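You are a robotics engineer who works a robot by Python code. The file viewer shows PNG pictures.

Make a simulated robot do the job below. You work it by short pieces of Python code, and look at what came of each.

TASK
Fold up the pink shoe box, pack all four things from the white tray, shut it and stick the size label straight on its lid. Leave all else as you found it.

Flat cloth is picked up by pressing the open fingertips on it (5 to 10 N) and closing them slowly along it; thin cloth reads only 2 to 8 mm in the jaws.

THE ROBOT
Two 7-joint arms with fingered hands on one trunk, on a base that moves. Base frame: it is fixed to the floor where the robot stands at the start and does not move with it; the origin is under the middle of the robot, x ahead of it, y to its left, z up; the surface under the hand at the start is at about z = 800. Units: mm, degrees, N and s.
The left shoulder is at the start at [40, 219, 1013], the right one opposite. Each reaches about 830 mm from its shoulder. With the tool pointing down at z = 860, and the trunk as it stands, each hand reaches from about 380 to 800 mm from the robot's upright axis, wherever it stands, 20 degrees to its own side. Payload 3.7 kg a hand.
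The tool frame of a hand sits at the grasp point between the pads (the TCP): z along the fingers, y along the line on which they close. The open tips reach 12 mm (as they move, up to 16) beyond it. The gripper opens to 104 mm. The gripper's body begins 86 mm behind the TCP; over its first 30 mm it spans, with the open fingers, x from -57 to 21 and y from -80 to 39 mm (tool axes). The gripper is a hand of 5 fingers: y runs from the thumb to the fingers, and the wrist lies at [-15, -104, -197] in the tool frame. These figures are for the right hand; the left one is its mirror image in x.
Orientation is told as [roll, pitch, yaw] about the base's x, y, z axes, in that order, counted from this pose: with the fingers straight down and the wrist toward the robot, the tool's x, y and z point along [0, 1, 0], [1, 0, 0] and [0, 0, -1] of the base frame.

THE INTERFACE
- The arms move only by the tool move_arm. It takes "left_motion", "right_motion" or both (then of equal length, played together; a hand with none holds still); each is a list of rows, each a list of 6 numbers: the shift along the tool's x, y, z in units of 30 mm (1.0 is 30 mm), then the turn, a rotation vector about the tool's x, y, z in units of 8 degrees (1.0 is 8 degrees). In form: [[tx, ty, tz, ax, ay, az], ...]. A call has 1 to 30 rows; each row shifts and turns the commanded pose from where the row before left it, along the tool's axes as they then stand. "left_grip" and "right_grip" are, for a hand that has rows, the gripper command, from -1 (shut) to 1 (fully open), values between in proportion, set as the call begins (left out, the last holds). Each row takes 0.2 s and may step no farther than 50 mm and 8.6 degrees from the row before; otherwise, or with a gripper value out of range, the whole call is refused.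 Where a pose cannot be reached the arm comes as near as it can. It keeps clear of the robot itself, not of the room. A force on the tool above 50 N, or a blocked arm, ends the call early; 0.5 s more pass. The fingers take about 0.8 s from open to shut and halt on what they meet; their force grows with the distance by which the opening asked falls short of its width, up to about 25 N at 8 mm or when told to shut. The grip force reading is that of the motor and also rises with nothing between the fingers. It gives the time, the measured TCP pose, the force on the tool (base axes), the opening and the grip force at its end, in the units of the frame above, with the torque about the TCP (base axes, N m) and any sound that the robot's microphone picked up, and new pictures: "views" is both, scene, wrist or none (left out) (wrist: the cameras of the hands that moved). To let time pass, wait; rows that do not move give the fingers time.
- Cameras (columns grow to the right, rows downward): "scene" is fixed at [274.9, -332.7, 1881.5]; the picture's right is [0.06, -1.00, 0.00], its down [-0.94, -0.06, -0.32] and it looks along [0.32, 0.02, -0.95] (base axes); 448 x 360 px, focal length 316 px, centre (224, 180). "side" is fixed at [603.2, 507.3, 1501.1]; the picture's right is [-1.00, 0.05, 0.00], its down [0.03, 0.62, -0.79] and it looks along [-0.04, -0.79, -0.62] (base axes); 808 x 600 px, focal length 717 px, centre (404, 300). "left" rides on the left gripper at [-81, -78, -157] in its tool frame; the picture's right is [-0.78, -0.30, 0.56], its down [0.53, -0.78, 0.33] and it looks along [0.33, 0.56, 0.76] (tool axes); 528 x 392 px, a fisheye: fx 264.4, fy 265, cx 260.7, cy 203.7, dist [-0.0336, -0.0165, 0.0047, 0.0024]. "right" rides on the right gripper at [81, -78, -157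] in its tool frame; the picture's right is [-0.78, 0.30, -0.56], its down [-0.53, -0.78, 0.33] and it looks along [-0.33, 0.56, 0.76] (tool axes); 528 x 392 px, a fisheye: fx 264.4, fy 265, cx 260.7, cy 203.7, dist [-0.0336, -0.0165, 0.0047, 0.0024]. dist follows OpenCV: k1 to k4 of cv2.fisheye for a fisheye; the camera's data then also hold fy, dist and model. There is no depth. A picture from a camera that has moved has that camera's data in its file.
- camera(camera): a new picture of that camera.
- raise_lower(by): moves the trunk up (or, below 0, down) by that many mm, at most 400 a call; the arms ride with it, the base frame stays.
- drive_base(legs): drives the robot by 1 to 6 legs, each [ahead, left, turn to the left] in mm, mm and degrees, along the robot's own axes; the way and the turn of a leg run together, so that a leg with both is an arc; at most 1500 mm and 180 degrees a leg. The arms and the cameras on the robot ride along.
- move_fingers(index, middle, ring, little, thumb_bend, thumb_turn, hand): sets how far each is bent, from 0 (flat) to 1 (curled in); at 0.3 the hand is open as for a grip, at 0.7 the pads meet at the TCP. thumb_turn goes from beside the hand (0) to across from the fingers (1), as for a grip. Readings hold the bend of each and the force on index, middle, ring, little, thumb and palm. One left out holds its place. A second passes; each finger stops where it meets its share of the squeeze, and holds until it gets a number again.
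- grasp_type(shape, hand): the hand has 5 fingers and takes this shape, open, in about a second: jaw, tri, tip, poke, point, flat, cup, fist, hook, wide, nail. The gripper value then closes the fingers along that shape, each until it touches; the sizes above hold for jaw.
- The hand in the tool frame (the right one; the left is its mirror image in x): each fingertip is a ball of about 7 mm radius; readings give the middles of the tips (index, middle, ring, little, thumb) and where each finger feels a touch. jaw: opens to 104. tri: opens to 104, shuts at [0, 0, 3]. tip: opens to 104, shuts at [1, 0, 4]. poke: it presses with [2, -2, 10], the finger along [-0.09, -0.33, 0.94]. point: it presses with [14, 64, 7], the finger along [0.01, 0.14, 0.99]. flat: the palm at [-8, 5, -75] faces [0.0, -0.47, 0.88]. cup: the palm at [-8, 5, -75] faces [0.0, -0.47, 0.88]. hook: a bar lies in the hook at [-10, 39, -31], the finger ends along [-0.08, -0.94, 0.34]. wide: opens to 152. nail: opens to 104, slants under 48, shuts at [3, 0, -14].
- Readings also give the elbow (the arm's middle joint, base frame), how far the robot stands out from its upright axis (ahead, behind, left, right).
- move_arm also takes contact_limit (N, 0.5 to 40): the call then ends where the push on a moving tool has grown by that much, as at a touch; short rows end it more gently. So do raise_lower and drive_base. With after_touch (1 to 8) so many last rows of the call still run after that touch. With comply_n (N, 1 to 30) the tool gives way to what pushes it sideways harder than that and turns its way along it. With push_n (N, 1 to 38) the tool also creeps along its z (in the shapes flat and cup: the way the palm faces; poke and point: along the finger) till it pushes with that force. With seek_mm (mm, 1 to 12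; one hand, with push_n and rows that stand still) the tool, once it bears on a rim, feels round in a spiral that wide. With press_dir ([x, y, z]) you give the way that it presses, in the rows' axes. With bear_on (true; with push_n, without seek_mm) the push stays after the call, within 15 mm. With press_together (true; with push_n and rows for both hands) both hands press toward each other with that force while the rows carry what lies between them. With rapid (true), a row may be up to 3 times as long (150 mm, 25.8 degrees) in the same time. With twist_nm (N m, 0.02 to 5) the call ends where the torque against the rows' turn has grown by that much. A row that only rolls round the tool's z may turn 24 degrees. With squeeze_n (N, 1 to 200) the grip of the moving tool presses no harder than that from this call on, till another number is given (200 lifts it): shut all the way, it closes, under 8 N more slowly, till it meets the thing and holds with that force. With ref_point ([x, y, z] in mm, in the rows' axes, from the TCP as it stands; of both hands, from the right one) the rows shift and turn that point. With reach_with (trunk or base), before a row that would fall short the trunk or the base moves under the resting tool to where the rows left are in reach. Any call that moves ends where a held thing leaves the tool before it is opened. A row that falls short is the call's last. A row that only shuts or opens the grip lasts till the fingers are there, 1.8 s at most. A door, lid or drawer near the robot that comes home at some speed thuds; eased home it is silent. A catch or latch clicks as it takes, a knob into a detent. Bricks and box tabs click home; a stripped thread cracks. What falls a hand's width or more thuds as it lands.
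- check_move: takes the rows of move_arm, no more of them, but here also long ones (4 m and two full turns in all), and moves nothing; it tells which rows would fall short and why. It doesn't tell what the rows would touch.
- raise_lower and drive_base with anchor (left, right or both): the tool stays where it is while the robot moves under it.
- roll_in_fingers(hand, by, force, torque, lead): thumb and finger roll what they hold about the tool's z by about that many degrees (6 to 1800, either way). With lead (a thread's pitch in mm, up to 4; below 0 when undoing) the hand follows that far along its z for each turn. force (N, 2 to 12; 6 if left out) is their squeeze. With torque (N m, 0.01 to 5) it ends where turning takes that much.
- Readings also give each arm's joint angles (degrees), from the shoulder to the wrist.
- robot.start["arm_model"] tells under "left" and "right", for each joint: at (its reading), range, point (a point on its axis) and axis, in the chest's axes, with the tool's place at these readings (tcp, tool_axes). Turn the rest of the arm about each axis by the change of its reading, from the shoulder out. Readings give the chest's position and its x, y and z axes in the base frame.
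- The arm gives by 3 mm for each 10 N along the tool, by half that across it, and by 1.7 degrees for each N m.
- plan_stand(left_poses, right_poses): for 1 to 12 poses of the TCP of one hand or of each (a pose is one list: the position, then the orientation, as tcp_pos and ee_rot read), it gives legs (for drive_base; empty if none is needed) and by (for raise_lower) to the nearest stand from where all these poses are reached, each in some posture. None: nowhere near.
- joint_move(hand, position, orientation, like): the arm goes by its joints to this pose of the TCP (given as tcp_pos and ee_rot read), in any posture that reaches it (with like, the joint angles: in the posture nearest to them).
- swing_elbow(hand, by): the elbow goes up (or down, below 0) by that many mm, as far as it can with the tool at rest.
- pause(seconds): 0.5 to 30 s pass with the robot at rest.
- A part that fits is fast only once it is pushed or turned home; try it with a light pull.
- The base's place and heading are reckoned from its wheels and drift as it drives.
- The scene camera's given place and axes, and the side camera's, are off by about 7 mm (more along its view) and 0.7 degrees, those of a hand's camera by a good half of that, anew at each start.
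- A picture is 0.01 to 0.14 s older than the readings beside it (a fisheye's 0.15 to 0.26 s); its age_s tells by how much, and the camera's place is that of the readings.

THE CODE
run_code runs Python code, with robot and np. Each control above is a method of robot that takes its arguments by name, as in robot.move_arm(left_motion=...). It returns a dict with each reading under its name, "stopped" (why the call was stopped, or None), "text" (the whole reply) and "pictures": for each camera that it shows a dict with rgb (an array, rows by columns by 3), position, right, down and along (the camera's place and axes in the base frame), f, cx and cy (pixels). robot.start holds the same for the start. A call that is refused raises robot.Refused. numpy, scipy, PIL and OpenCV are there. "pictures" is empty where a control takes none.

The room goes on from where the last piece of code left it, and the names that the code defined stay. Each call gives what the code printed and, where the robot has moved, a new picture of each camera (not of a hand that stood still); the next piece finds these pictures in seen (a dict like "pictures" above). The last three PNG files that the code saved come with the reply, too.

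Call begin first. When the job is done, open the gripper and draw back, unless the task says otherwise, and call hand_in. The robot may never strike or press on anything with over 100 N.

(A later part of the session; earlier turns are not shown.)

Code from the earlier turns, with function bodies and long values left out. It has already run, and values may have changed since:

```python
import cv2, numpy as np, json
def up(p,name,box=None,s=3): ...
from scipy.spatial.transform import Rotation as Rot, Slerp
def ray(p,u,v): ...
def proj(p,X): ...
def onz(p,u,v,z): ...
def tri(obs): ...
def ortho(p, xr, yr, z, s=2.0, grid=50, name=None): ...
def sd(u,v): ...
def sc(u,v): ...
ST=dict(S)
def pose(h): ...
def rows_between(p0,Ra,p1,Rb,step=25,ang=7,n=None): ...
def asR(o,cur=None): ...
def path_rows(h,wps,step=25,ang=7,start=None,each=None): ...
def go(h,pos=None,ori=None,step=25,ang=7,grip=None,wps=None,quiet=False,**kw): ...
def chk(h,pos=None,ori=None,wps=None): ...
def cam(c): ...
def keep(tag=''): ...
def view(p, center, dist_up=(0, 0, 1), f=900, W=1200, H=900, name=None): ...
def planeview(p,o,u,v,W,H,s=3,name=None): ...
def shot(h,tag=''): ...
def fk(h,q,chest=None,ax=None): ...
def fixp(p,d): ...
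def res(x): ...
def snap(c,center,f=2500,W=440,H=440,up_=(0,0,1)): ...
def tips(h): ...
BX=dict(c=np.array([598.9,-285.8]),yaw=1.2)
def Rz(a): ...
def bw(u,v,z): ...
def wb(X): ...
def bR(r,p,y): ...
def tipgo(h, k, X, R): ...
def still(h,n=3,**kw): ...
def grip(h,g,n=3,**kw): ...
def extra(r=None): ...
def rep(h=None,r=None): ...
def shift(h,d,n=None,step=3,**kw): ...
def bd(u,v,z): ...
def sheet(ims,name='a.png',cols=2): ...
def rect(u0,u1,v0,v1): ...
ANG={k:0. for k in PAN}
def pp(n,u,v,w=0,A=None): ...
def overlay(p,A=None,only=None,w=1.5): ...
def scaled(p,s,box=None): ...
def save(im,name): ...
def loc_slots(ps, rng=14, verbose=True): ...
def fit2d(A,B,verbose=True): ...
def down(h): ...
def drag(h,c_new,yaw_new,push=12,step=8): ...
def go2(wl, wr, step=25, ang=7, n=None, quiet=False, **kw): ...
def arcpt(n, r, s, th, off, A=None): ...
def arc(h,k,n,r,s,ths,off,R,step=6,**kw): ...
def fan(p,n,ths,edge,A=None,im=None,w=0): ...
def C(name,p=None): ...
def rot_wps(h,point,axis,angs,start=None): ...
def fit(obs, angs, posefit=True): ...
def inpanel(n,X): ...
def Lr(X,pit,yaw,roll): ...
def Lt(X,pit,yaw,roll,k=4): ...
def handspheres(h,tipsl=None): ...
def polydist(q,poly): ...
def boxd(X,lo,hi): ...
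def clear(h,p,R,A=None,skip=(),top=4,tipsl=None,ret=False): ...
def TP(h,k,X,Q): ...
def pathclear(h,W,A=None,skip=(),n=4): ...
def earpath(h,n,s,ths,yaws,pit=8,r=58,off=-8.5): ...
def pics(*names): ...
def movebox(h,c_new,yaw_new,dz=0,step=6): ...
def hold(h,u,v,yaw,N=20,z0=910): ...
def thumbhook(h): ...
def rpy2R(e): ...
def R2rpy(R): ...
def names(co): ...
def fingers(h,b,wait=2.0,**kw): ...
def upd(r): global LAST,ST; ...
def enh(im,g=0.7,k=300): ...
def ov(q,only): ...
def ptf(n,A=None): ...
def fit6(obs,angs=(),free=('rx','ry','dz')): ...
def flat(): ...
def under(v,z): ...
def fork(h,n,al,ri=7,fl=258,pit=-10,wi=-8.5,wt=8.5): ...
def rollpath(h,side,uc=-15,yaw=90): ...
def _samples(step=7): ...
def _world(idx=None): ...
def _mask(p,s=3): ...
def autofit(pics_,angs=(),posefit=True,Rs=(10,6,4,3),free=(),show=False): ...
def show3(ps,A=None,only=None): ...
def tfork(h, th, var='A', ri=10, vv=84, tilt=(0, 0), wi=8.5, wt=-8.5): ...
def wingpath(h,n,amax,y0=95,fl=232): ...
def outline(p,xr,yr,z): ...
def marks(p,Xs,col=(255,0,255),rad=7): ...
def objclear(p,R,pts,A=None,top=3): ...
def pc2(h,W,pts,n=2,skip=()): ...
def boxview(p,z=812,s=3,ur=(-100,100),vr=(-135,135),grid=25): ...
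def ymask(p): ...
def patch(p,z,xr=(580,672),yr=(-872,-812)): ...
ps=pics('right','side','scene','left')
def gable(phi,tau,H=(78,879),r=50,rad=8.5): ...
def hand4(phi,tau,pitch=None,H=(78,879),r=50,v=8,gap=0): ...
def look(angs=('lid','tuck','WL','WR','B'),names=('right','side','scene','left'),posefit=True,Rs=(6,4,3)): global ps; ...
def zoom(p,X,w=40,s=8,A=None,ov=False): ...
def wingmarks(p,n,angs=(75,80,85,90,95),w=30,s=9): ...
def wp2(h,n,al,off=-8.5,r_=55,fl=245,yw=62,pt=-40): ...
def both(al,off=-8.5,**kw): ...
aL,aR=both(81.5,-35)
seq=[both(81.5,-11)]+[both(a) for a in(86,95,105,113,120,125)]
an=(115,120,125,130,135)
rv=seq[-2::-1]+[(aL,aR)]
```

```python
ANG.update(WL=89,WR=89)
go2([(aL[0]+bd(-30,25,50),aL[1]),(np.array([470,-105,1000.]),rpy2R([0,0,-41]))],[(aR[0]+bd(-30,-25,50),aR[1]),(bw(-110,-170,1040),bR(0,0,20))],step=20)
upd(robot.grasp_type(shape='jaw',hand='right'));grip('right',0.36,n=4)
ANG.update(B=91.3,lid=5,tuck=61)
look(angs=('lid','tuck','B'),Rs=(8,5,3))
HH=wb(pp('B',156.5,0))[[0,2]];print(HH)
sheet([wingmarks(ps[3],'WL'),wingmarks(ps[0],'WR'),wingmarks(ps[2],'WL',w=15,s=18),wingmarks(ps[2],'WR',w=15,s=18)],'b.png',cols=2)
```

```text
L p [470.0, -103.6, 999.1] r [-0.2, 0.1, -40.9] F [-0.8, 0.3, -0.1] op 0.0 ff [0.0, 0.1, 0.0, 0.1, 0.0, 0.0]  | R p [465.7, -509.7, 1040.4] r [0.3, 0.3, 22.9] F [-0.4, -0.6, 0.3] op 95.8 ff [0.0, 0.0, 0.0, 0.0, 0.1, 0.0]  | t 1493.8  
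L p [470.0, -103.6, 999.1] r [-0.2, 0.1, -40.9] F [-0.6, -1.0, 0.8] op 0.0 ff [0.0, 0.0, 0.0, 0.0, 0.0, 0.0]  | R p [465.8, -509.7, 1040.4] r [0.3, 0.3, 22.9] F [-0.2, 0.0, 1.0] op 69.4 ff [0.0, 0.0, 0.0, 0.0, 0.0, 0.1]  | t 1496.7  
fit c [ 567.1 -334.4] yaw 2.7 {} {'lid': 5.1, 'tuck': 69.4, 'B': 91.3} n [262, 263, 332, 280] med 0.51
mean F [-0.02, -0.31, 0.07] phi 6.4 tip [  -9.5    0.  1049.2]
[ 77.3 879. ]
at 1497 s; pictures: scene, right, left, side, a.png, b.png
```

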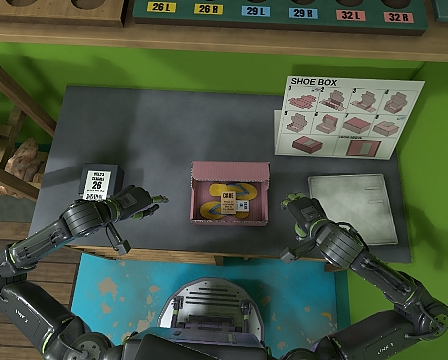

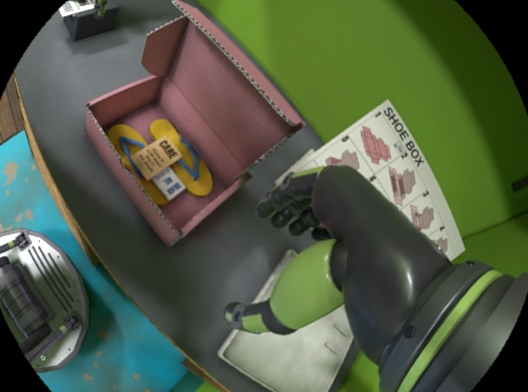

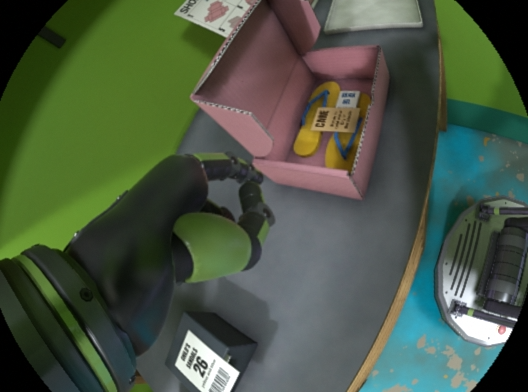

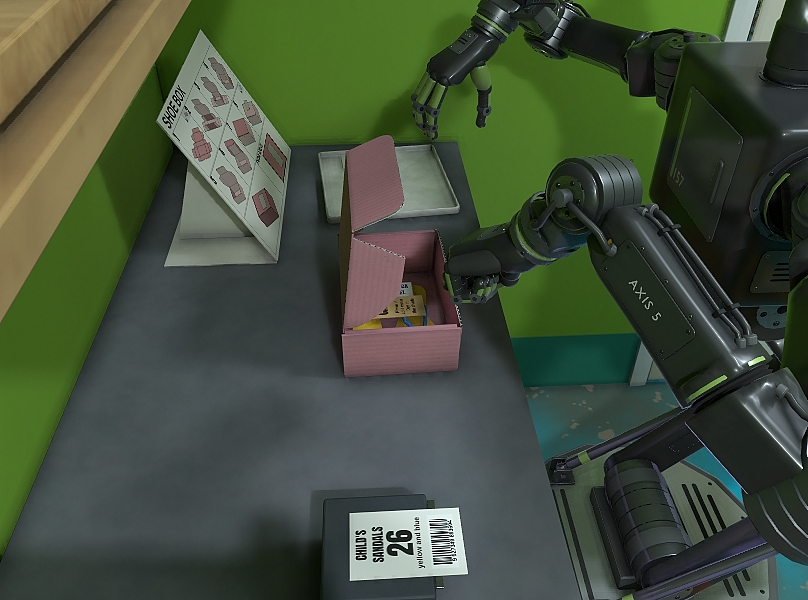

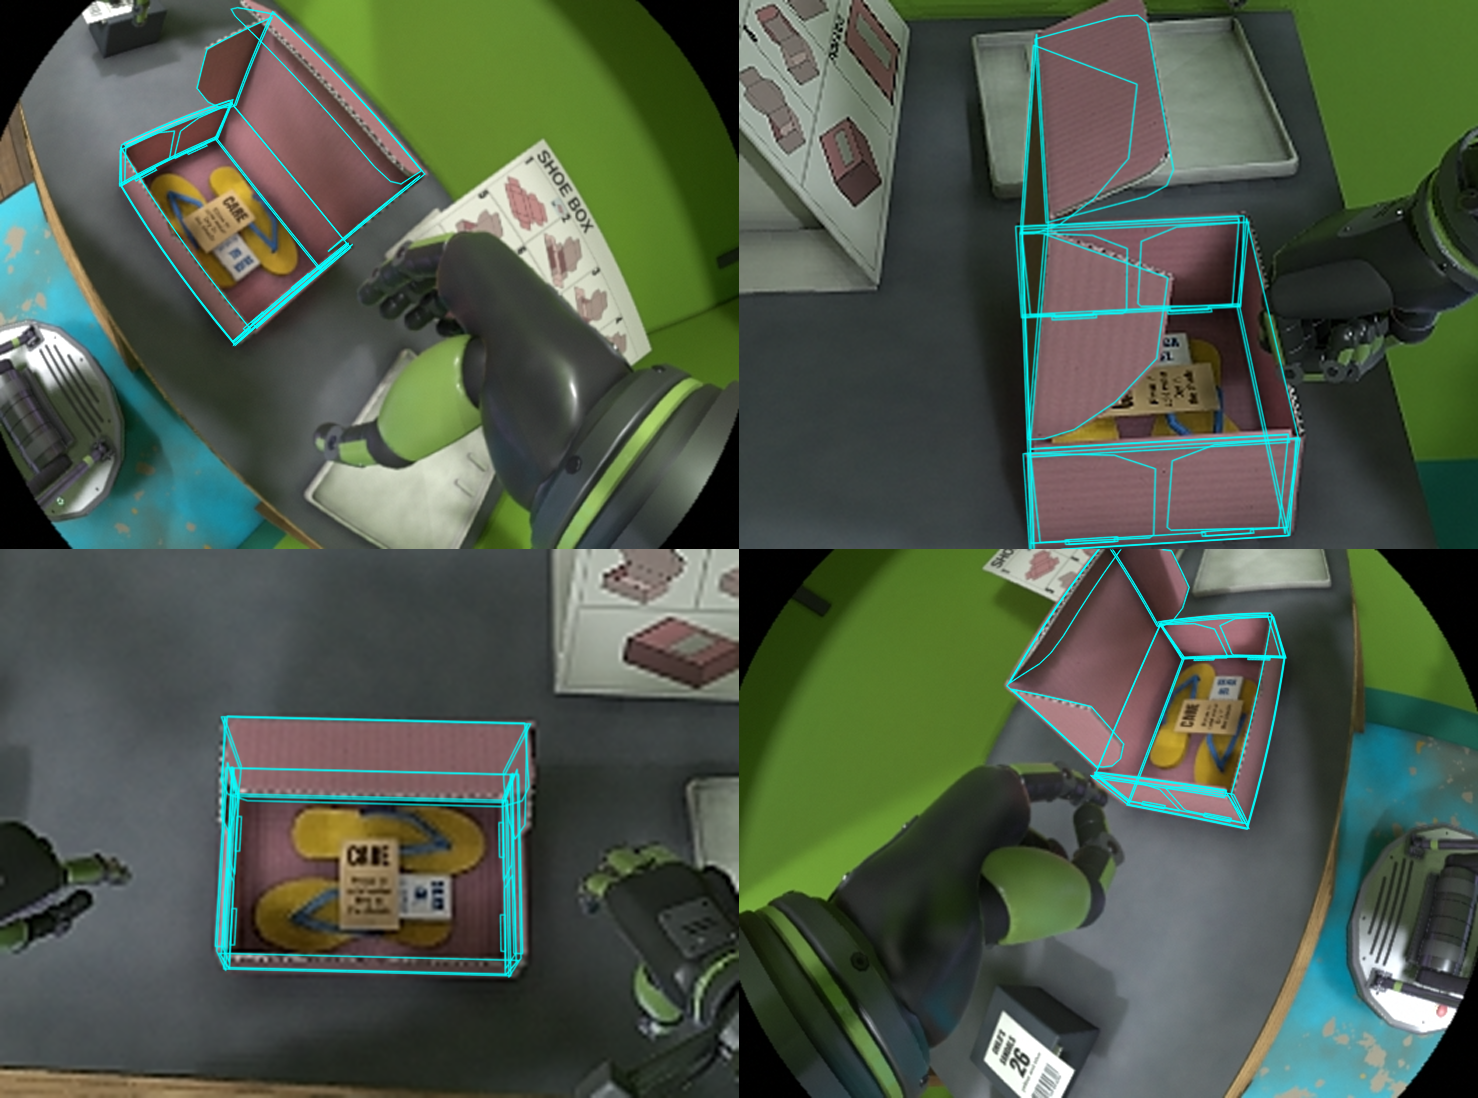

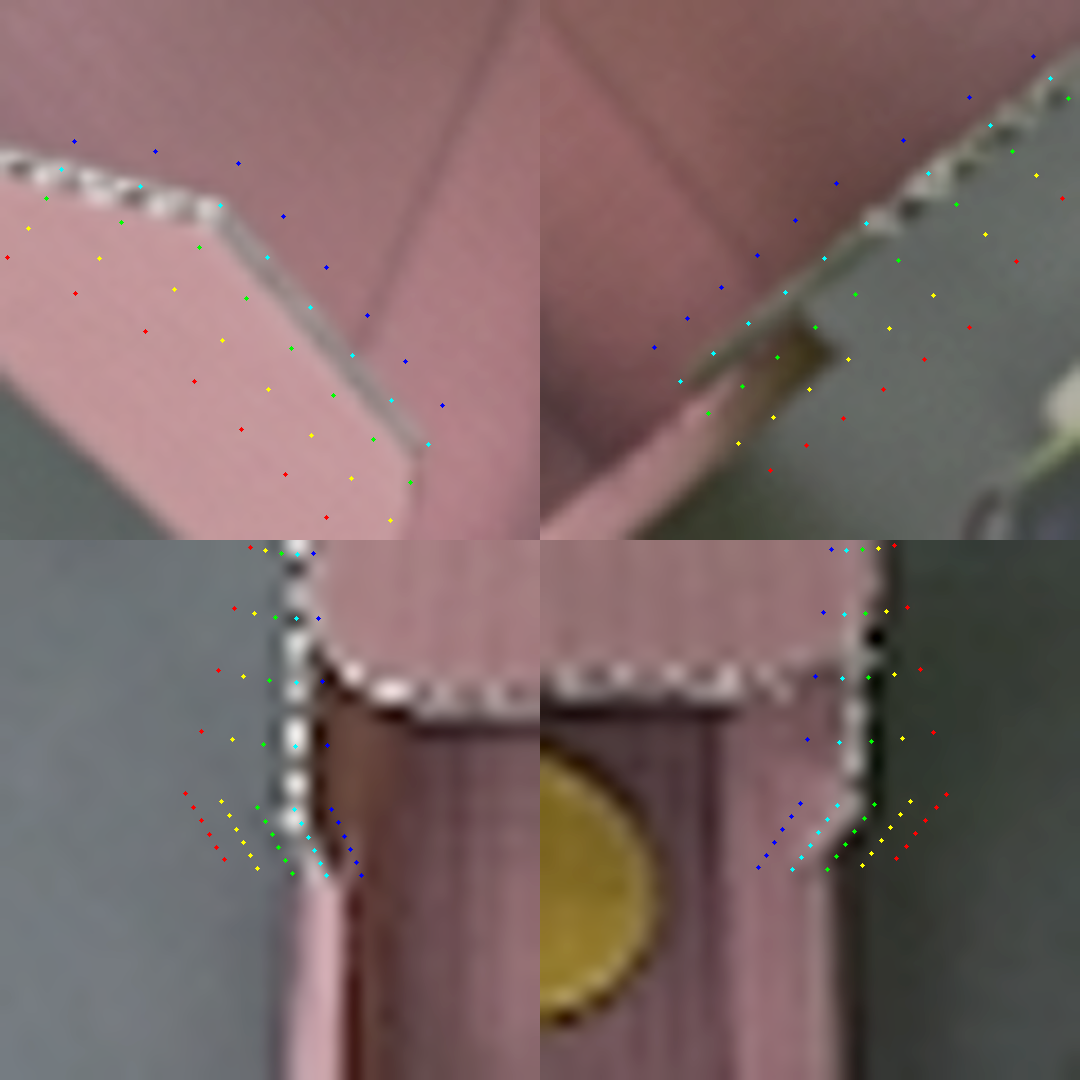

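```python
ANG['tuck']=62;BX['c']=np.array([567.0,-335.0]);BX['yaw']=2.8;HH=(77.5,879)
PH1=[(6.4,62),(10,66),(15,69),(20,71.5),(25,73),(32,73.5),(36,73),(40,72),(45,71)]
P1W=[hand4(a,b,0,H=HH,v=0)[:2] for a,b in PH1]
Wap=[(bw(-90,0,1100),bR(0,0,0)),(bw(65,0,1100),bR(0,0,0)),(P1W[0][0]+[0,0,7],P1W[0][1])]
pathclear('right',Wap,n=2)
go('right',wps=Wap,step=20)
r=go('right',wps=[(P1W[0][0]-[0,0,1],P1W[0][1])]+P1W[1:4],step=4,contact_limit=4)
if not r['stopped']: r=go('right',wps=P1W[4:6],step=3,contact_limit=2.5)
ANG['lid']=30.5;ANG['tuck']=73
look(angs=('lid','tuck','B'))
```

```text
f1/tuck:36 f2/tuck:38 f0/tuck:41
   f1/tuck:46 f0/tuck:47 f2/tuck:49
--
   f0/tuck:39 f1/tuck:40 f2/tuck:44
   th/tuck:37 th/lid:66 f0/tuck:70
--
   th/tuck:22 th/lid:55 f0/tuck:57
   th/tuck:7 f0/tuck:45 f0/lid:45
--
R p [626.6, -332.4, 1069.5] r [-0.2, 0.0, 2.9] F [-0.3, -0.1, -0.4] op 69.4 ff [0.0, 0.1, 0.0, 0.0, 0.0, 0.0]  | t 1501.6  
R p [587.0, -335.9, 1034.8] r [-0.2, 0.0, 2.9] F [0.4, -1.0, 0.5] op 73.6 ff [0.0, 0.0, 0.0, 0.0, 1.3, 0.0] [None, None, None, None, [2.9, -48.9, 10.8]] | t 1505.5  
R p [556.4, -334.7, 1008.2] r [0.3, 0.2, 2.8] F [0.5, 0.9, 1.8] op 73.9 ff [0.0, 0.0, 0.0, 0.1, 1.6, 0.0] [None, None, None, None, [0.0, -42.2, 9.3]] | t 1509.0  
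L p [469.9, -102.3, 1000.8] r [-0.3, 0.0, -40.8] F [0.5, -0.1, -0.4] op 0.0 ff [0.0, 0.0, 0.0, 0.0, 0.0, 0.0]  | R p [556.5, -334.7, 1008.3] r [0.3, 0.2, 2.8] F [0.1, 0.5, 1.9] op 70.4 ff [0.1, 0.1, 0.0, 0.1, 1.2, 0.1] [None, None, None, None, [0.3, -41.6, 10.6]] | t 1509.5  
fit c [ 567.4 -335.2] yaw 2.7 {} {'lid': 29.3, 'tuck': 69.8, 'B': 92.5} n [148, 218, 245, 258] med 0.52
mean F [0.16, 0.21, 1.26] phi 31.8 tip [-75.8  -0.  994.9]
at 1510 s; pictures: scene, right, side, a.png
```

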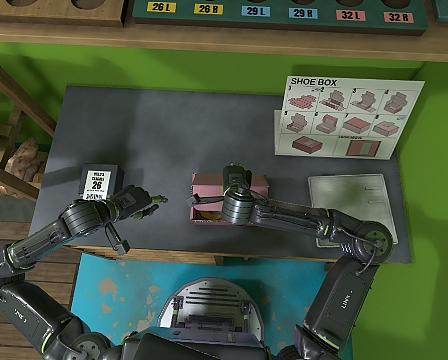

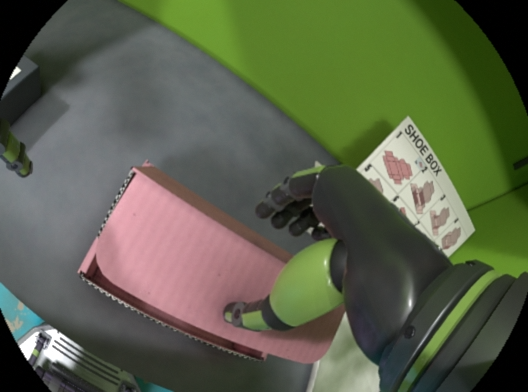

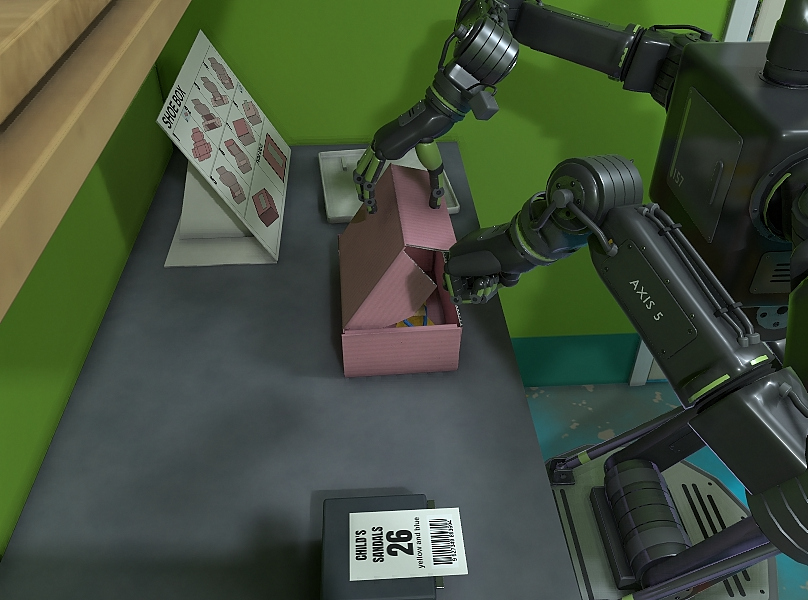

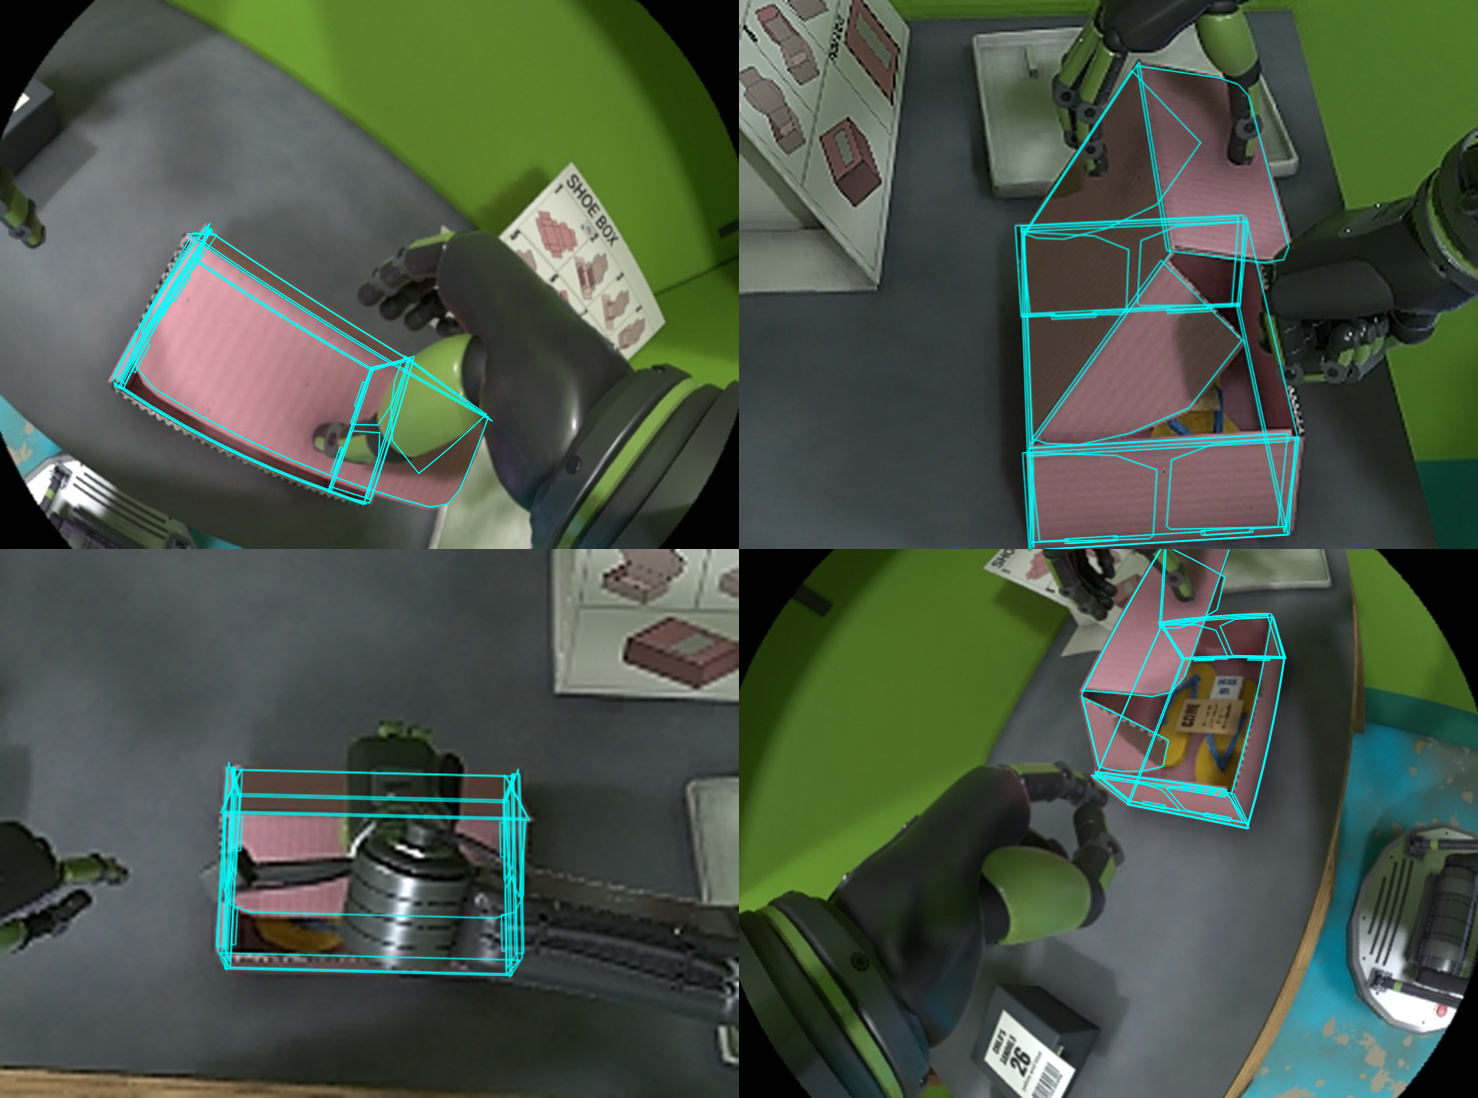

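```python
HH=(76.5,879)
r=go('right',wps=[hand4(a,b,0,H=HH,v=0)[:2] for a,b in((36,70.5),(40,70),(45,69.5))],step=3,contact_limit=2.5)
ANG['lid']=43;ANG['tuck']=69.5;ANG['B']=92
look(angs=('lid','tuck','B'))
def backstop(gap,z=842,v=4):
    Q=Rz(BX['yaw'])@Rot.from_euler('y',10,degrees=True).as_matrix()@rpy2R([0,-12,-90])
    return TP('left',0,bw(80+7.5+gap,v,z),Q)
b0=backstop(25);b1=backstop(0)
WB=[(bw(20,230,1010),bR(0,0,-70)),(b0[0]+bd(10,60,110),b0[1]),(b0[0]+[0,0,50],b0[1]),b0,b1]
pathclear('left',WB,n=2);r=chk('left',wps=WB)
def handgap(pl,Rl,pr,Rr):
    A=[(pl+Rl@c,r_,n) for c,r_,n in handspheres('left')];B=[(pr+Rr@c,r_,n) for c,r_,n in handspheres('right')]
    return min((round(float(np.linalg.norm(a[0]-b[0])-a[1]-b[1])),a[2],b[2]) for a in A for b in B)
print([handgap(*w,*pose('right')) for w in WB])
```

```text
R p [528.0, -334.3, 978.4] r [0.4, -0.2, 2.3] F [0.1, -0.1, 0.6] op 73.5 ff [0.0, 0.0, 0.0, 0.0, 1.1, 0.0] [None, None, None, None, [0.1, -41.2, 9.8]] | t 1513.2  
L p [469.9, -102.6, 1000.6] r [-0.3, 0.0, -40.8] F [-0.5, 0.1, 0.2] op 0.0 ff [0.0, 0.0, 0.0, 0.0, 0.0, 0.0]  | R p [527.9, -334.1, 978.5] r [0.4, -0.2, 2.3] F [0.2, 0.8, 1.2] op 64.7 ff [1.3, 0.2, 0.0, 0.0, 1.9, 0.0] [[6.3, 34.2, 8.2], None, None, None, [0.0, -34.5, 8.8]] | t 1513.7  
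fit c [ 566.8 -335.3] yaw 2.7 {} {'lid': 43.9, 'tuck': 71.1, 'B': 90.9} n [151, 260, 257, 160] med 0.49
mean F [0.24, 0.31, 1.07] phi 44.8 tip [-95.2   0.  956.4]
   f0/lid:58 f0/WL:59 f0/tuck:62
   f0/lid:70 f0/WL:70 f0/tuck:77
--
   f0/lid:61 f0/WL:61 th/lid:80
   f0/lid:74 f0/B:77 f0/WL:87
--
   f0/lid:49 f0/B:50 th/lid:63
   f0/B:28 f0/lid:28 th/lid:38
--
   th/lid:26 th/B:26 f0/B:26
   th/B:24 f0/B:25 th/lid:28
--
   th/B:12 f0/B:13 th/lid:17
   th/B:-1 f0/B:0 th/lid:7
--
left hand would fall short: row 3, 4, 5 (row 3: the arm is stretched; short by 5.0 mm and 1.0 degrees; another posture of the arm reaches the last pose; with reach_with the robot looks for a place from which the rows are in reach)
left fingertips at the last pose, as now bent (base frame): [[652.0, -329.0, 842.0], [680.0, -248.0, 878.0], [695.0, -243.0, 881.0], [708.0, -242.0, 883.0], [650.0, -293.0, 862.0]]
[(141, 'f0', 'f0'), (116, 'f0', 'f0'), (110, 'f0', 'f0'), (132, 'palm', 'f0'), (113, 'palm', 'f0')]
at 1514 s; pictures: scene, right, side, a.png
```

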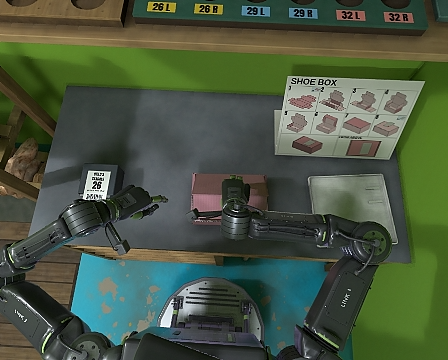

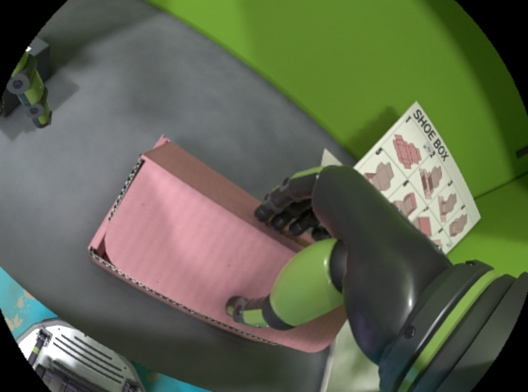

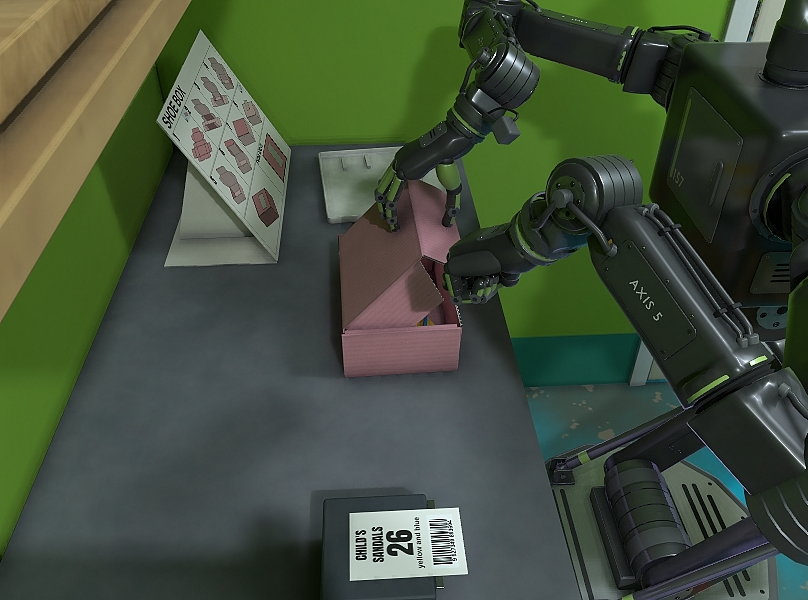

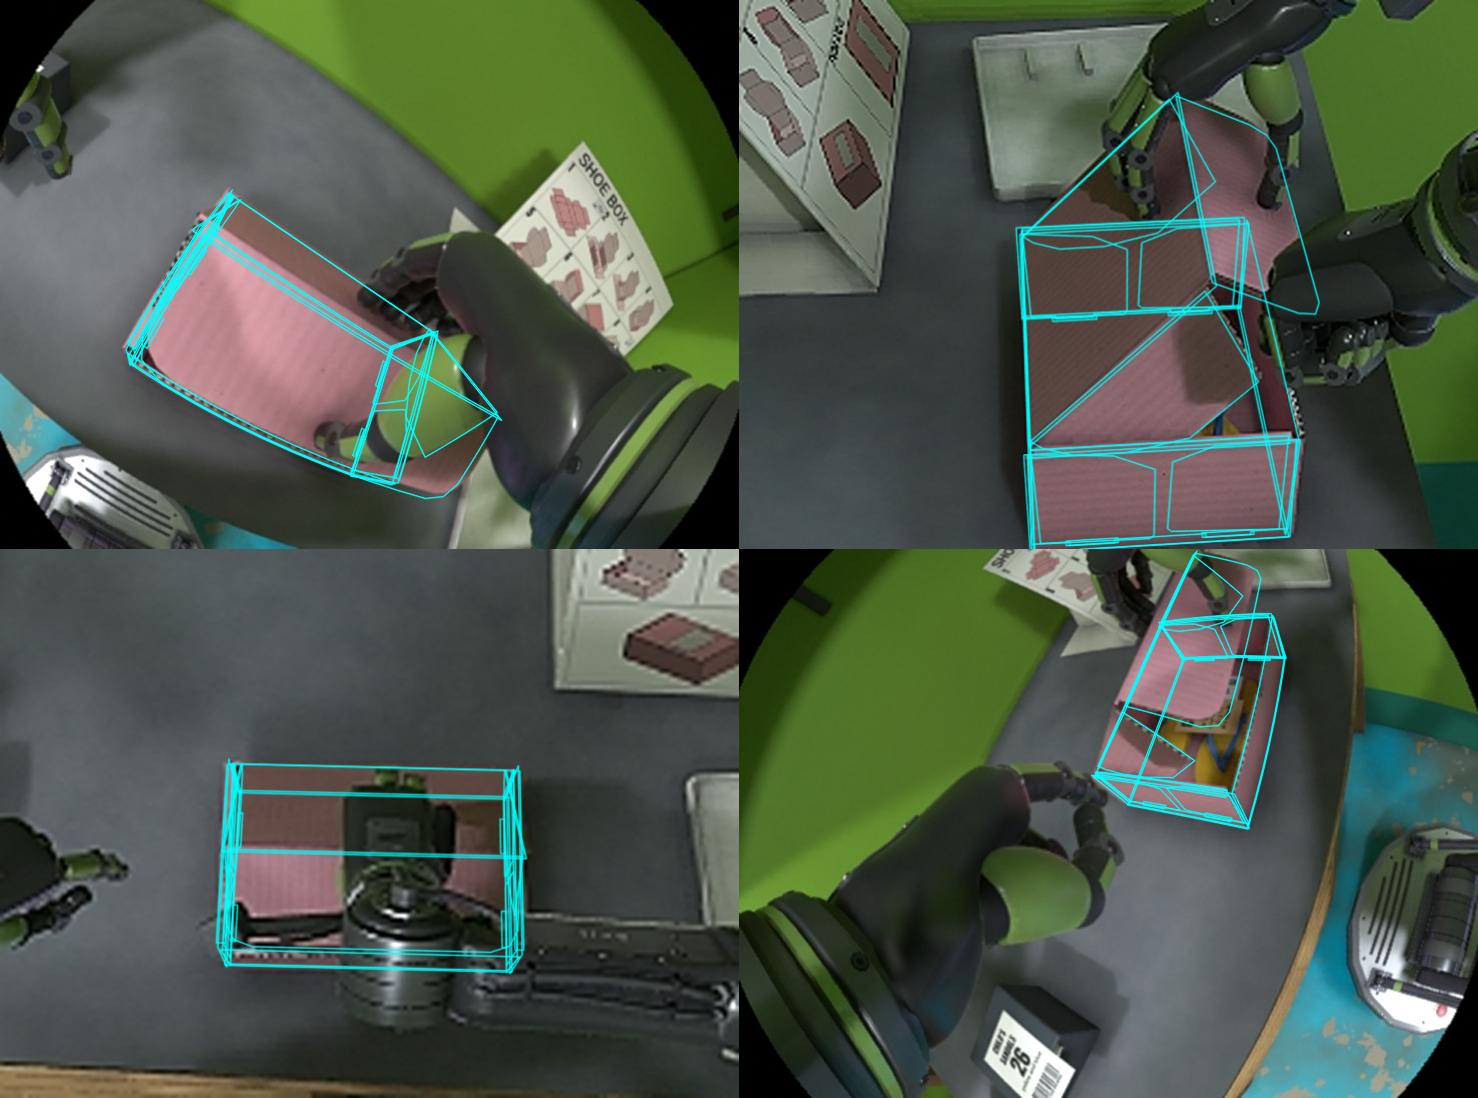

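```python
def backstop(gap,z=848,v=8,ro=6,pt=-5,yw=-88):
    Q=Rz(BX['yaw'])@Rot.from_euler('y',ro,degrees=True).as_matrix()@rpy2R([0,pt,yw])
    P=TP('left',0,bw(90,v,z),Q)[0]
    u=min(wb(P+Q@c)[0]-r_ for c,r_,n in handspheres('left') if wb(P+Q@c)[2]<884 and abs(wb(P+Q@c)[1])<125)
    return P+bd(80.5-u+gap,0,0),Q
for kw in(dict(),dict(ro=0,pt=0,yw=-90),dict(ro=6,pt=5,yw=-85,z=845),dict(ro=0,pt=-15,yw=-85,z=840)):
    b0=backstop(12,**kw);b1=backstop(0,**kw)
    WB=[(bw(20,230,1010),bR(0,0,-70)),(b0[0]+bd(0,50,100),b0[1]),(b0[0]+[0,0,45],b0[1]),b0,b1]
    print(kw,wb(b1[0]).round(0),clear('left',*b1),[handgap(*w,*pose('right'))[0] for w in WB]);r=chk('left',wps=WB)
```

```text
{} [102.  71. 841.] th/B:1 th/lid:3 f0/B:4 f0/lid:9 [141, 95, 96, 111, 102]
every row is in reach
left fingertips at the last pose, as now bent (base frame): [[656.0, -325.0, 848.0], [679.0, -249.0, 896.0], [695.0, -244.0, 900.0], [707.0, -243.0, 903.0], [652.0, -291.0, 872.0]]
{'ro': 0, 'pt': 0, 'yw': -90} [107.  71. 848.] th/B:1 th/lid:2 f0/B:6 f0/lid:7 [141, 91, 88, 102, 93]
every row is in reach
left fingertips at the last pose, as now bent (base frame): [[657.0, -325.0, 848.0], [678.0, -254.0, 905.0], [693.0, -251.0, 911.0], [705.0, -250.0, 915.0], [652.0, -293.0, 875.0]]
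{'ro': 6, 'pt': 5, 'yw': -85, 'z': 845} [101.  72. 850.] th/B:1 th/lid:2 f0/B:5 f0/lid:10 [141, 94, 90, 94, 92]
every row is in reach
left fingertips at the last pose, as now bent (base frame): [[657.0, -325.0, 845.0], [679.0, -258.0, 906.0], [694.0, -253.0, 910.0], [706.0, -252.0, 913.0], [652.0, -296.0, 875.0]]
{'ro': 0, 'pt': -15, 'yw': -85, 'z': 840} [105.  70. 824.] th/B:1 th/lid:1 th/WL:3 th/OL:4 [141, 100, 101, 120, 111]
every row is in reach
left fingertips at the last pose, as now bent (base frame): [[661.0, -325.0, 840.0], [674.0, -240.0, 877.0], [688.0, -234.0, 882.0], [700.0, -232.0, 886.0], [652.0, -288.0, 858.0]]
at 1514 s; pictures: scene, side
```

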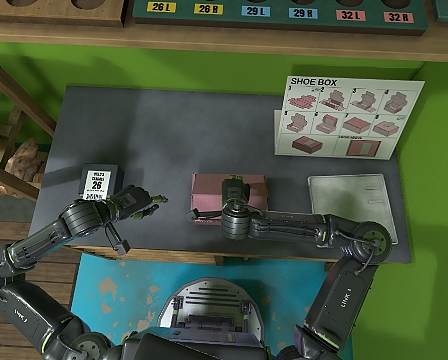

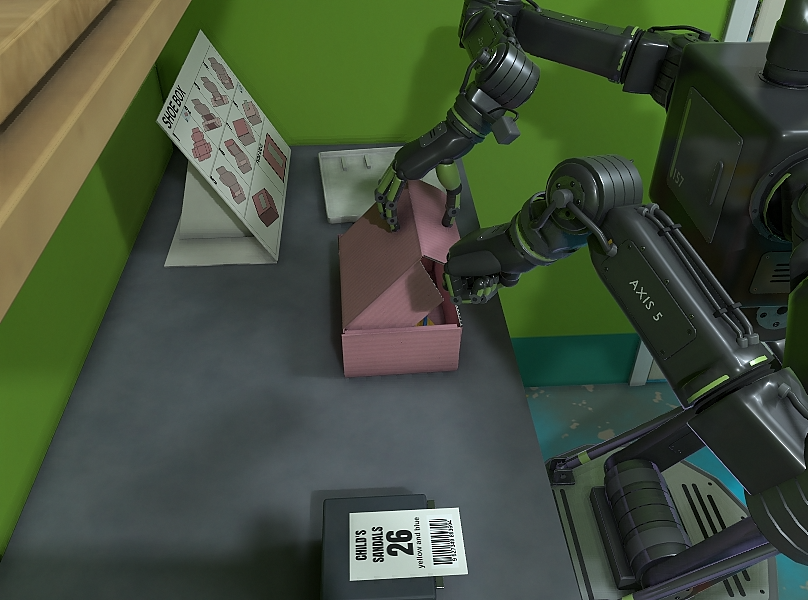

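```python
upd(robot.move_fingers(thumb_bend=0.3,thumb_turn=1.0,hand='left'));upd(robot.pause(seconds=1.0));print(ST['left_fingertips'])
kw=dict(z=846,v=2,ro=5,pt=0,yw=-90)
b0=backstop(12,**kw);b1=backstop(0.5,**kw)
WB=[(bw(20,240,1010),bR(0,0,-70)),(b0[0]+bd(0,50,100),b0[1]),(b0[0]+[0,0,45],b0[1]),b0,b1]
print(wb(b1[0]).round(0),[handgap(*w,*pose('right'))[0] for w in WB]);pathclear('left',WB,n=2);r=chk('left',wps=WB)
if 'every row' in r['text']:
    r=go('left',wps=WB[:3],step=20)
    if not r['stopped']: r=go('left',wps=WB[3:],step=4,contact_limit=2)
look(angs=('lid','tuck','B'),names=('right','side','scene','left'))
```

```text
[[-13.7, 62.9, 0.1], [9.5, -6.9, -56.9], [25.2, -10.0, -62.8], [37.5, -10.1, -67.0], [0.0, -58.7, 0.3]]
[102.  65. 845.] [151, 89, 90, 107, 97]
   f0/lid:62 f0/WL:62 f0/tuck:65
   f0/lid:78 f0/WL:78 f0/tuck:84
--
   f0/WL:51 f0/lid:51 f0/tuck:86
   f0/lid:54 f0/B:62 f0/WL:78
--
   f0/lid:35 f0/B:36 th/OL:46
   f0/B:16 f0/lid:16 th/OL:25
--
   f0/B:13 f0/lid:15 th/OL:24
   f0/B:13 f0/lid:17 th/OL:24
--
   f0/B:7 f0/lid:11 th/OL:18
   f0/B:1 f0/lid:6 th/OL:13
--
every row is in reach
left fingertips at the last pose, as now bent (base frame): [[654.0, -329.0, 846.0], [680.0, -258.0, 901.0], [695.0, -254.0, 906.0], [707.0, -254.0, 909.0], [662.0, -206.0, 845.0]]
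L p [676.5, -264.2, 890.1] r [-5.1, 0.1, -87.8] F [-0.8, -0.3, 0.4] op 108.1 ff [0.0, 0.1, 0.0, 0.0, 0.0, 0.0]  | t 1522.1  
L p [666.3, -265.9, 846.6] r [-5.2, 0.0, -87.3] F [0.2, -0.4, -0.4] op 108.1 ff [0.0, 0.0, 0.0, 0.0, 0.0, 0.1]  | t 1526.0 STOP stopped in row 15 (right hand): the held thing left the tool; the commanded pose is now th 
L p [666.2, -265.8, 846.5] r [-5.2, 0.0, -87.3] F [-0.8, 0.1, -0.1] op 108.1 ff [0.0, 0.0, 0.1, 0.1, 0.0, 0.0]  | R p [529.0, -334.8, 978.8] r [0.4, -0.2, 2.3] F [0.0, -0.1, 1.1] op 70.7 ff [0.0, 0.0, 0.0, 0.1, 1.0, 0.0] [None, None, None, None, [0.5, -41.2, 9.4]] | t 1526.5  
fit c [ 565.5 -335.7] yaw 2.9 {} {'lid': 47.2, 'tuck': 63.2, 'B': 88.8} n [109, 146, 248, 102] med 0.55
mean F [0.13, -0.51, 0.7] phi 46.0 tip [-97.8   0.  962.1]
at 1526 s; pictures: scene, right, left, side, a.png
```

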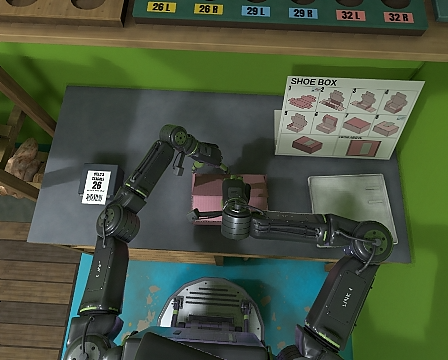

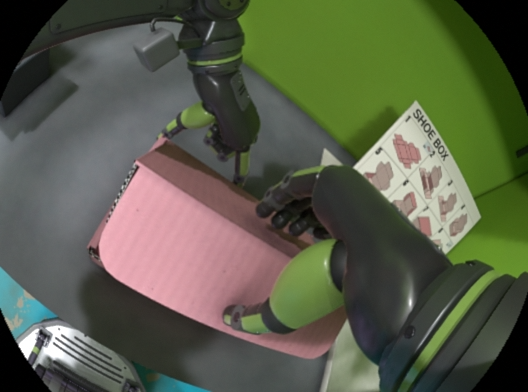

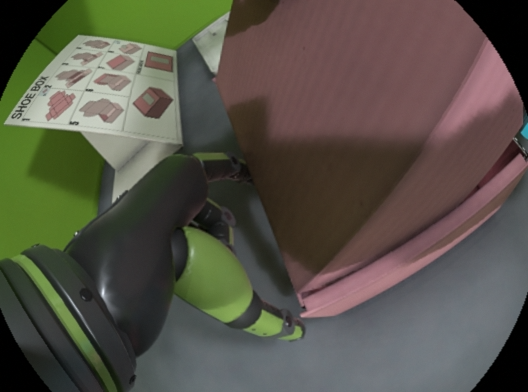

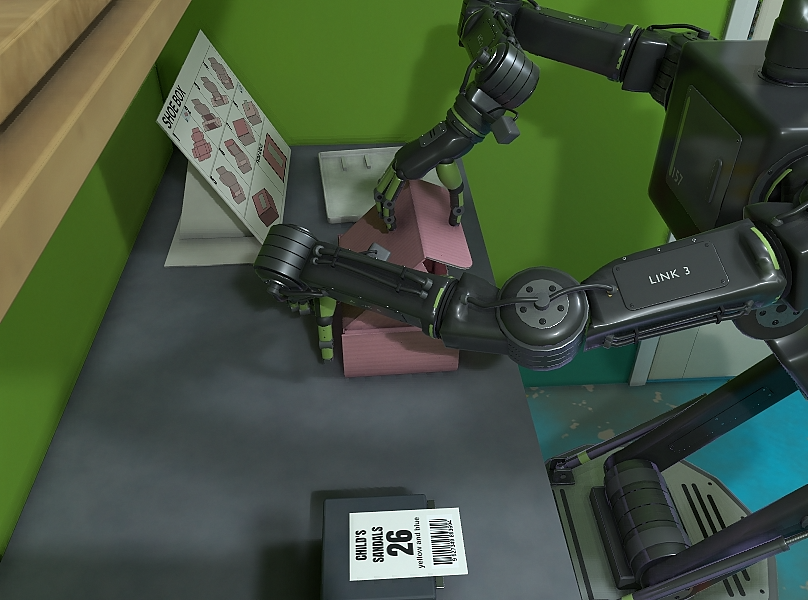

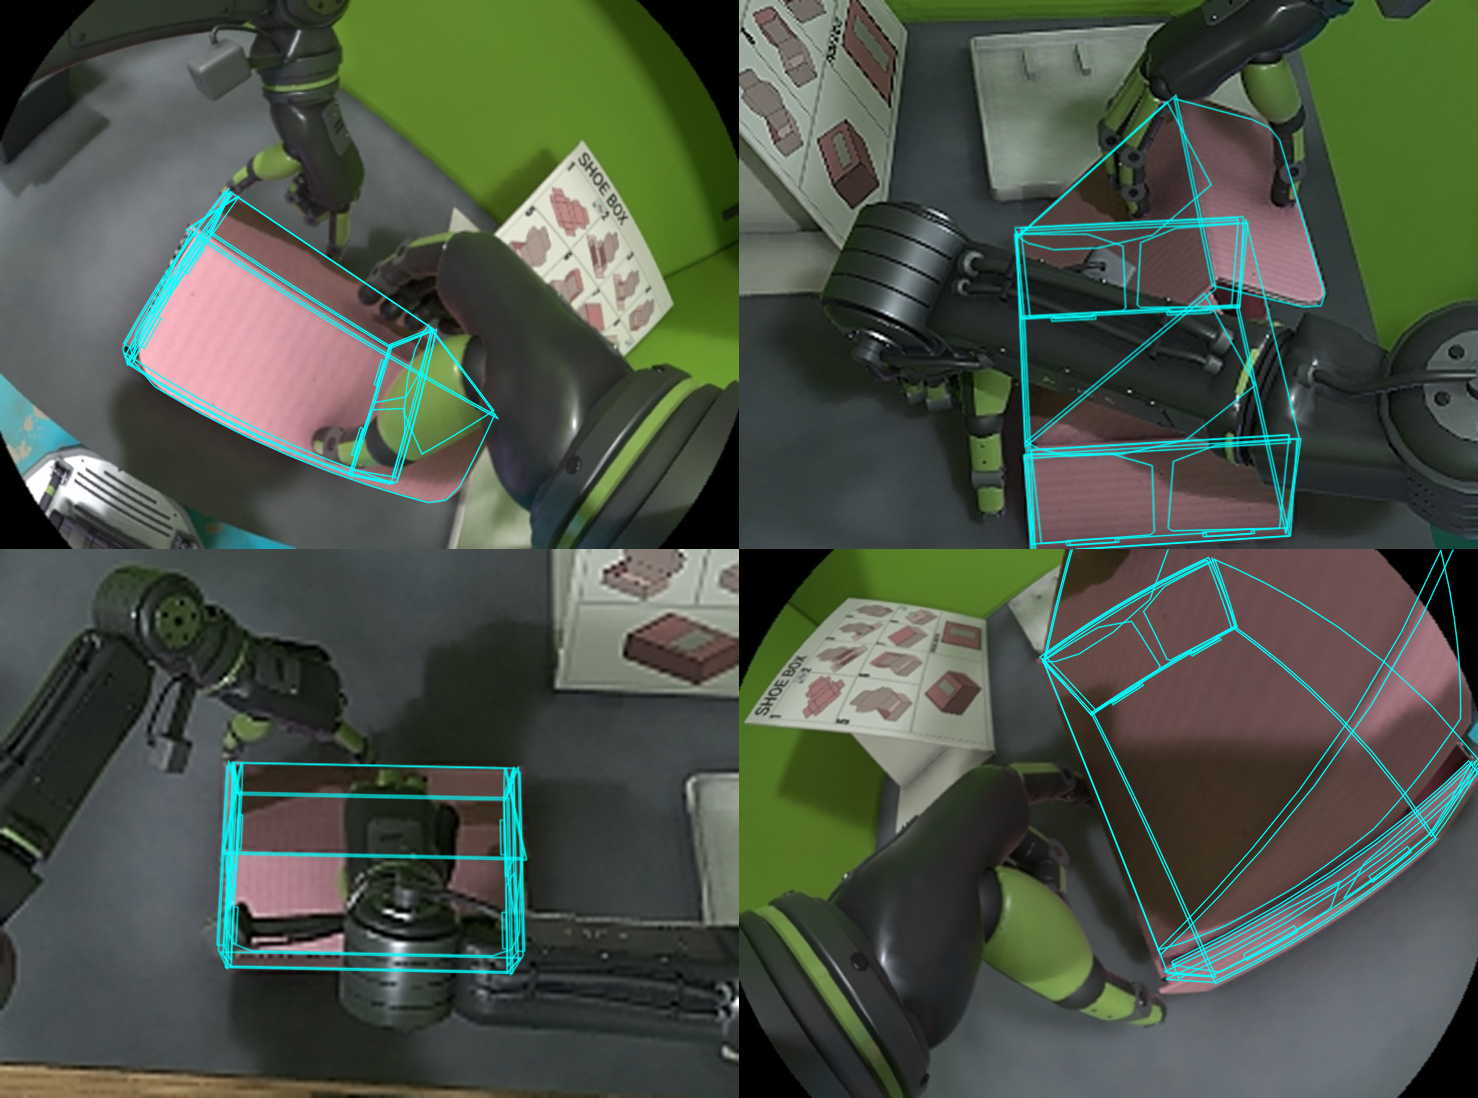

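```python
BX['c']=np.array([566.8,-335.3]);BX['yaw']=2.75;ANG['B']=91
print(wb(tips('left'))[0],wb(tips('right'))[[0,1,4]],ST['right_bend'])
HH=(77.6,879)
T0=ST['right_fingertips']
PH2=[(47.5,75),(50,82),(52,88),(54,93),(56,98)]
P2W=[hand4(a,b,H=HH,v=0)[:2] for a,b in PH2]
for w in P2W:
    r=go('right',wps=[w],step=3,ang=1.5,quiet=True)
    print(wb(pose('right')[0]).round(1),ST['right_opening'],ST['right_finger forces'],ST['right_force'],ST['left_force'],ST['left_finger forces'])
    if np.linalg.norm(ST['right_force'])>8: break
ANG['lid']=55;ANG['tuck']=96
look(angs=('lid','tuck'),posefit=False)
```

```text
[ 88.9   1.8 847.6] [[  5.5   8.2 974.4]
 [  4.6  -9.8 974.6]
 [-81.9   2.8 975.4]] [0.43, 0.43, 0.43, 0.43, 0.42, 0.99]
[-37.7  -1.  965.9] 72.8 [0.0, 0.5, 0.0, 0.0, 1.9, 0.1] [-1.0, 0.2, 2.3] [-0.2, 0.6, 0.6] [0.0, 0.0, 0.0, 0.1, 0.0, 0.1]
[-41.4  -0.5 957.7] 70.8 [0.1, 0.5, 0.0, 0.1, 2.1, 0.1] [-2.5, 0.1, 2.0] [0.6, -0.5, 0.7] [0.1, 0.0, 0.0, 0.1, 0.1, 0.1]
[-40.6  -0.8 947.8] 69.4 [0.1, 0.5, 0.1, 0.1, 2.5, 0.0] [-1.9, 0.4, 2.3] [0.5, -0.5, -0.2] [0.4, 0.1, 0.0, 0.0, 0.1, 0.1]
[-39.8   0.3 943.4] 69.4 [0.0, 0.1, 0.0, 0.1, 2.9, 0.1] [-1.7, -1.2, 2.5] [0.7, 0.4, -0.7] [0.8, 0.1, 0.0, 0.0, 0.0, 0.1]
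[-36.   -0.7 934.1] 70.3 [0.1, 0.5, 0.0, 0.1, 3.3, 0.1] [-1.8, -0.7, 2.0] [1.1, 0.0, -0.2] [1.4, 0.0, 0.1, 0.1, 0.0, 0.0]
L p [666.3, -265.8, 846.7] r [-5.2, 0.1, -87.1] F [0.8, 0.5, 0.4] op 108.0 ff [1.4, 0.0, 0.1, 0.0, 0.0, 0.0] [[-18.9, 62.9, 0.4], None, None, None, None] | R p [531.0, -337.7, 933.9] r [0.5, -10.7, 2.6] F [-2.3, -0.2, 0.8] op 69.0 ff [0.2, 0.3, 0.0, 0.1, 3.2, 0.1] [None, [-11.5, 38.0, 8.4], None, None, [-0.1, -39.3, 7.4]] | t 1532.7  
fit c [ 566.8 -335.3] yaw 2.8 {} {'lid': 55.3, 'tuck': 93.5} n [137, 120, 336, 43] med 0.50
mean F [-2.97, -0.53, 2.25] phi 56.3 tip [-86.3   0.  901.9]
at 1533 s; pictures: scene, right, side, a.png
```

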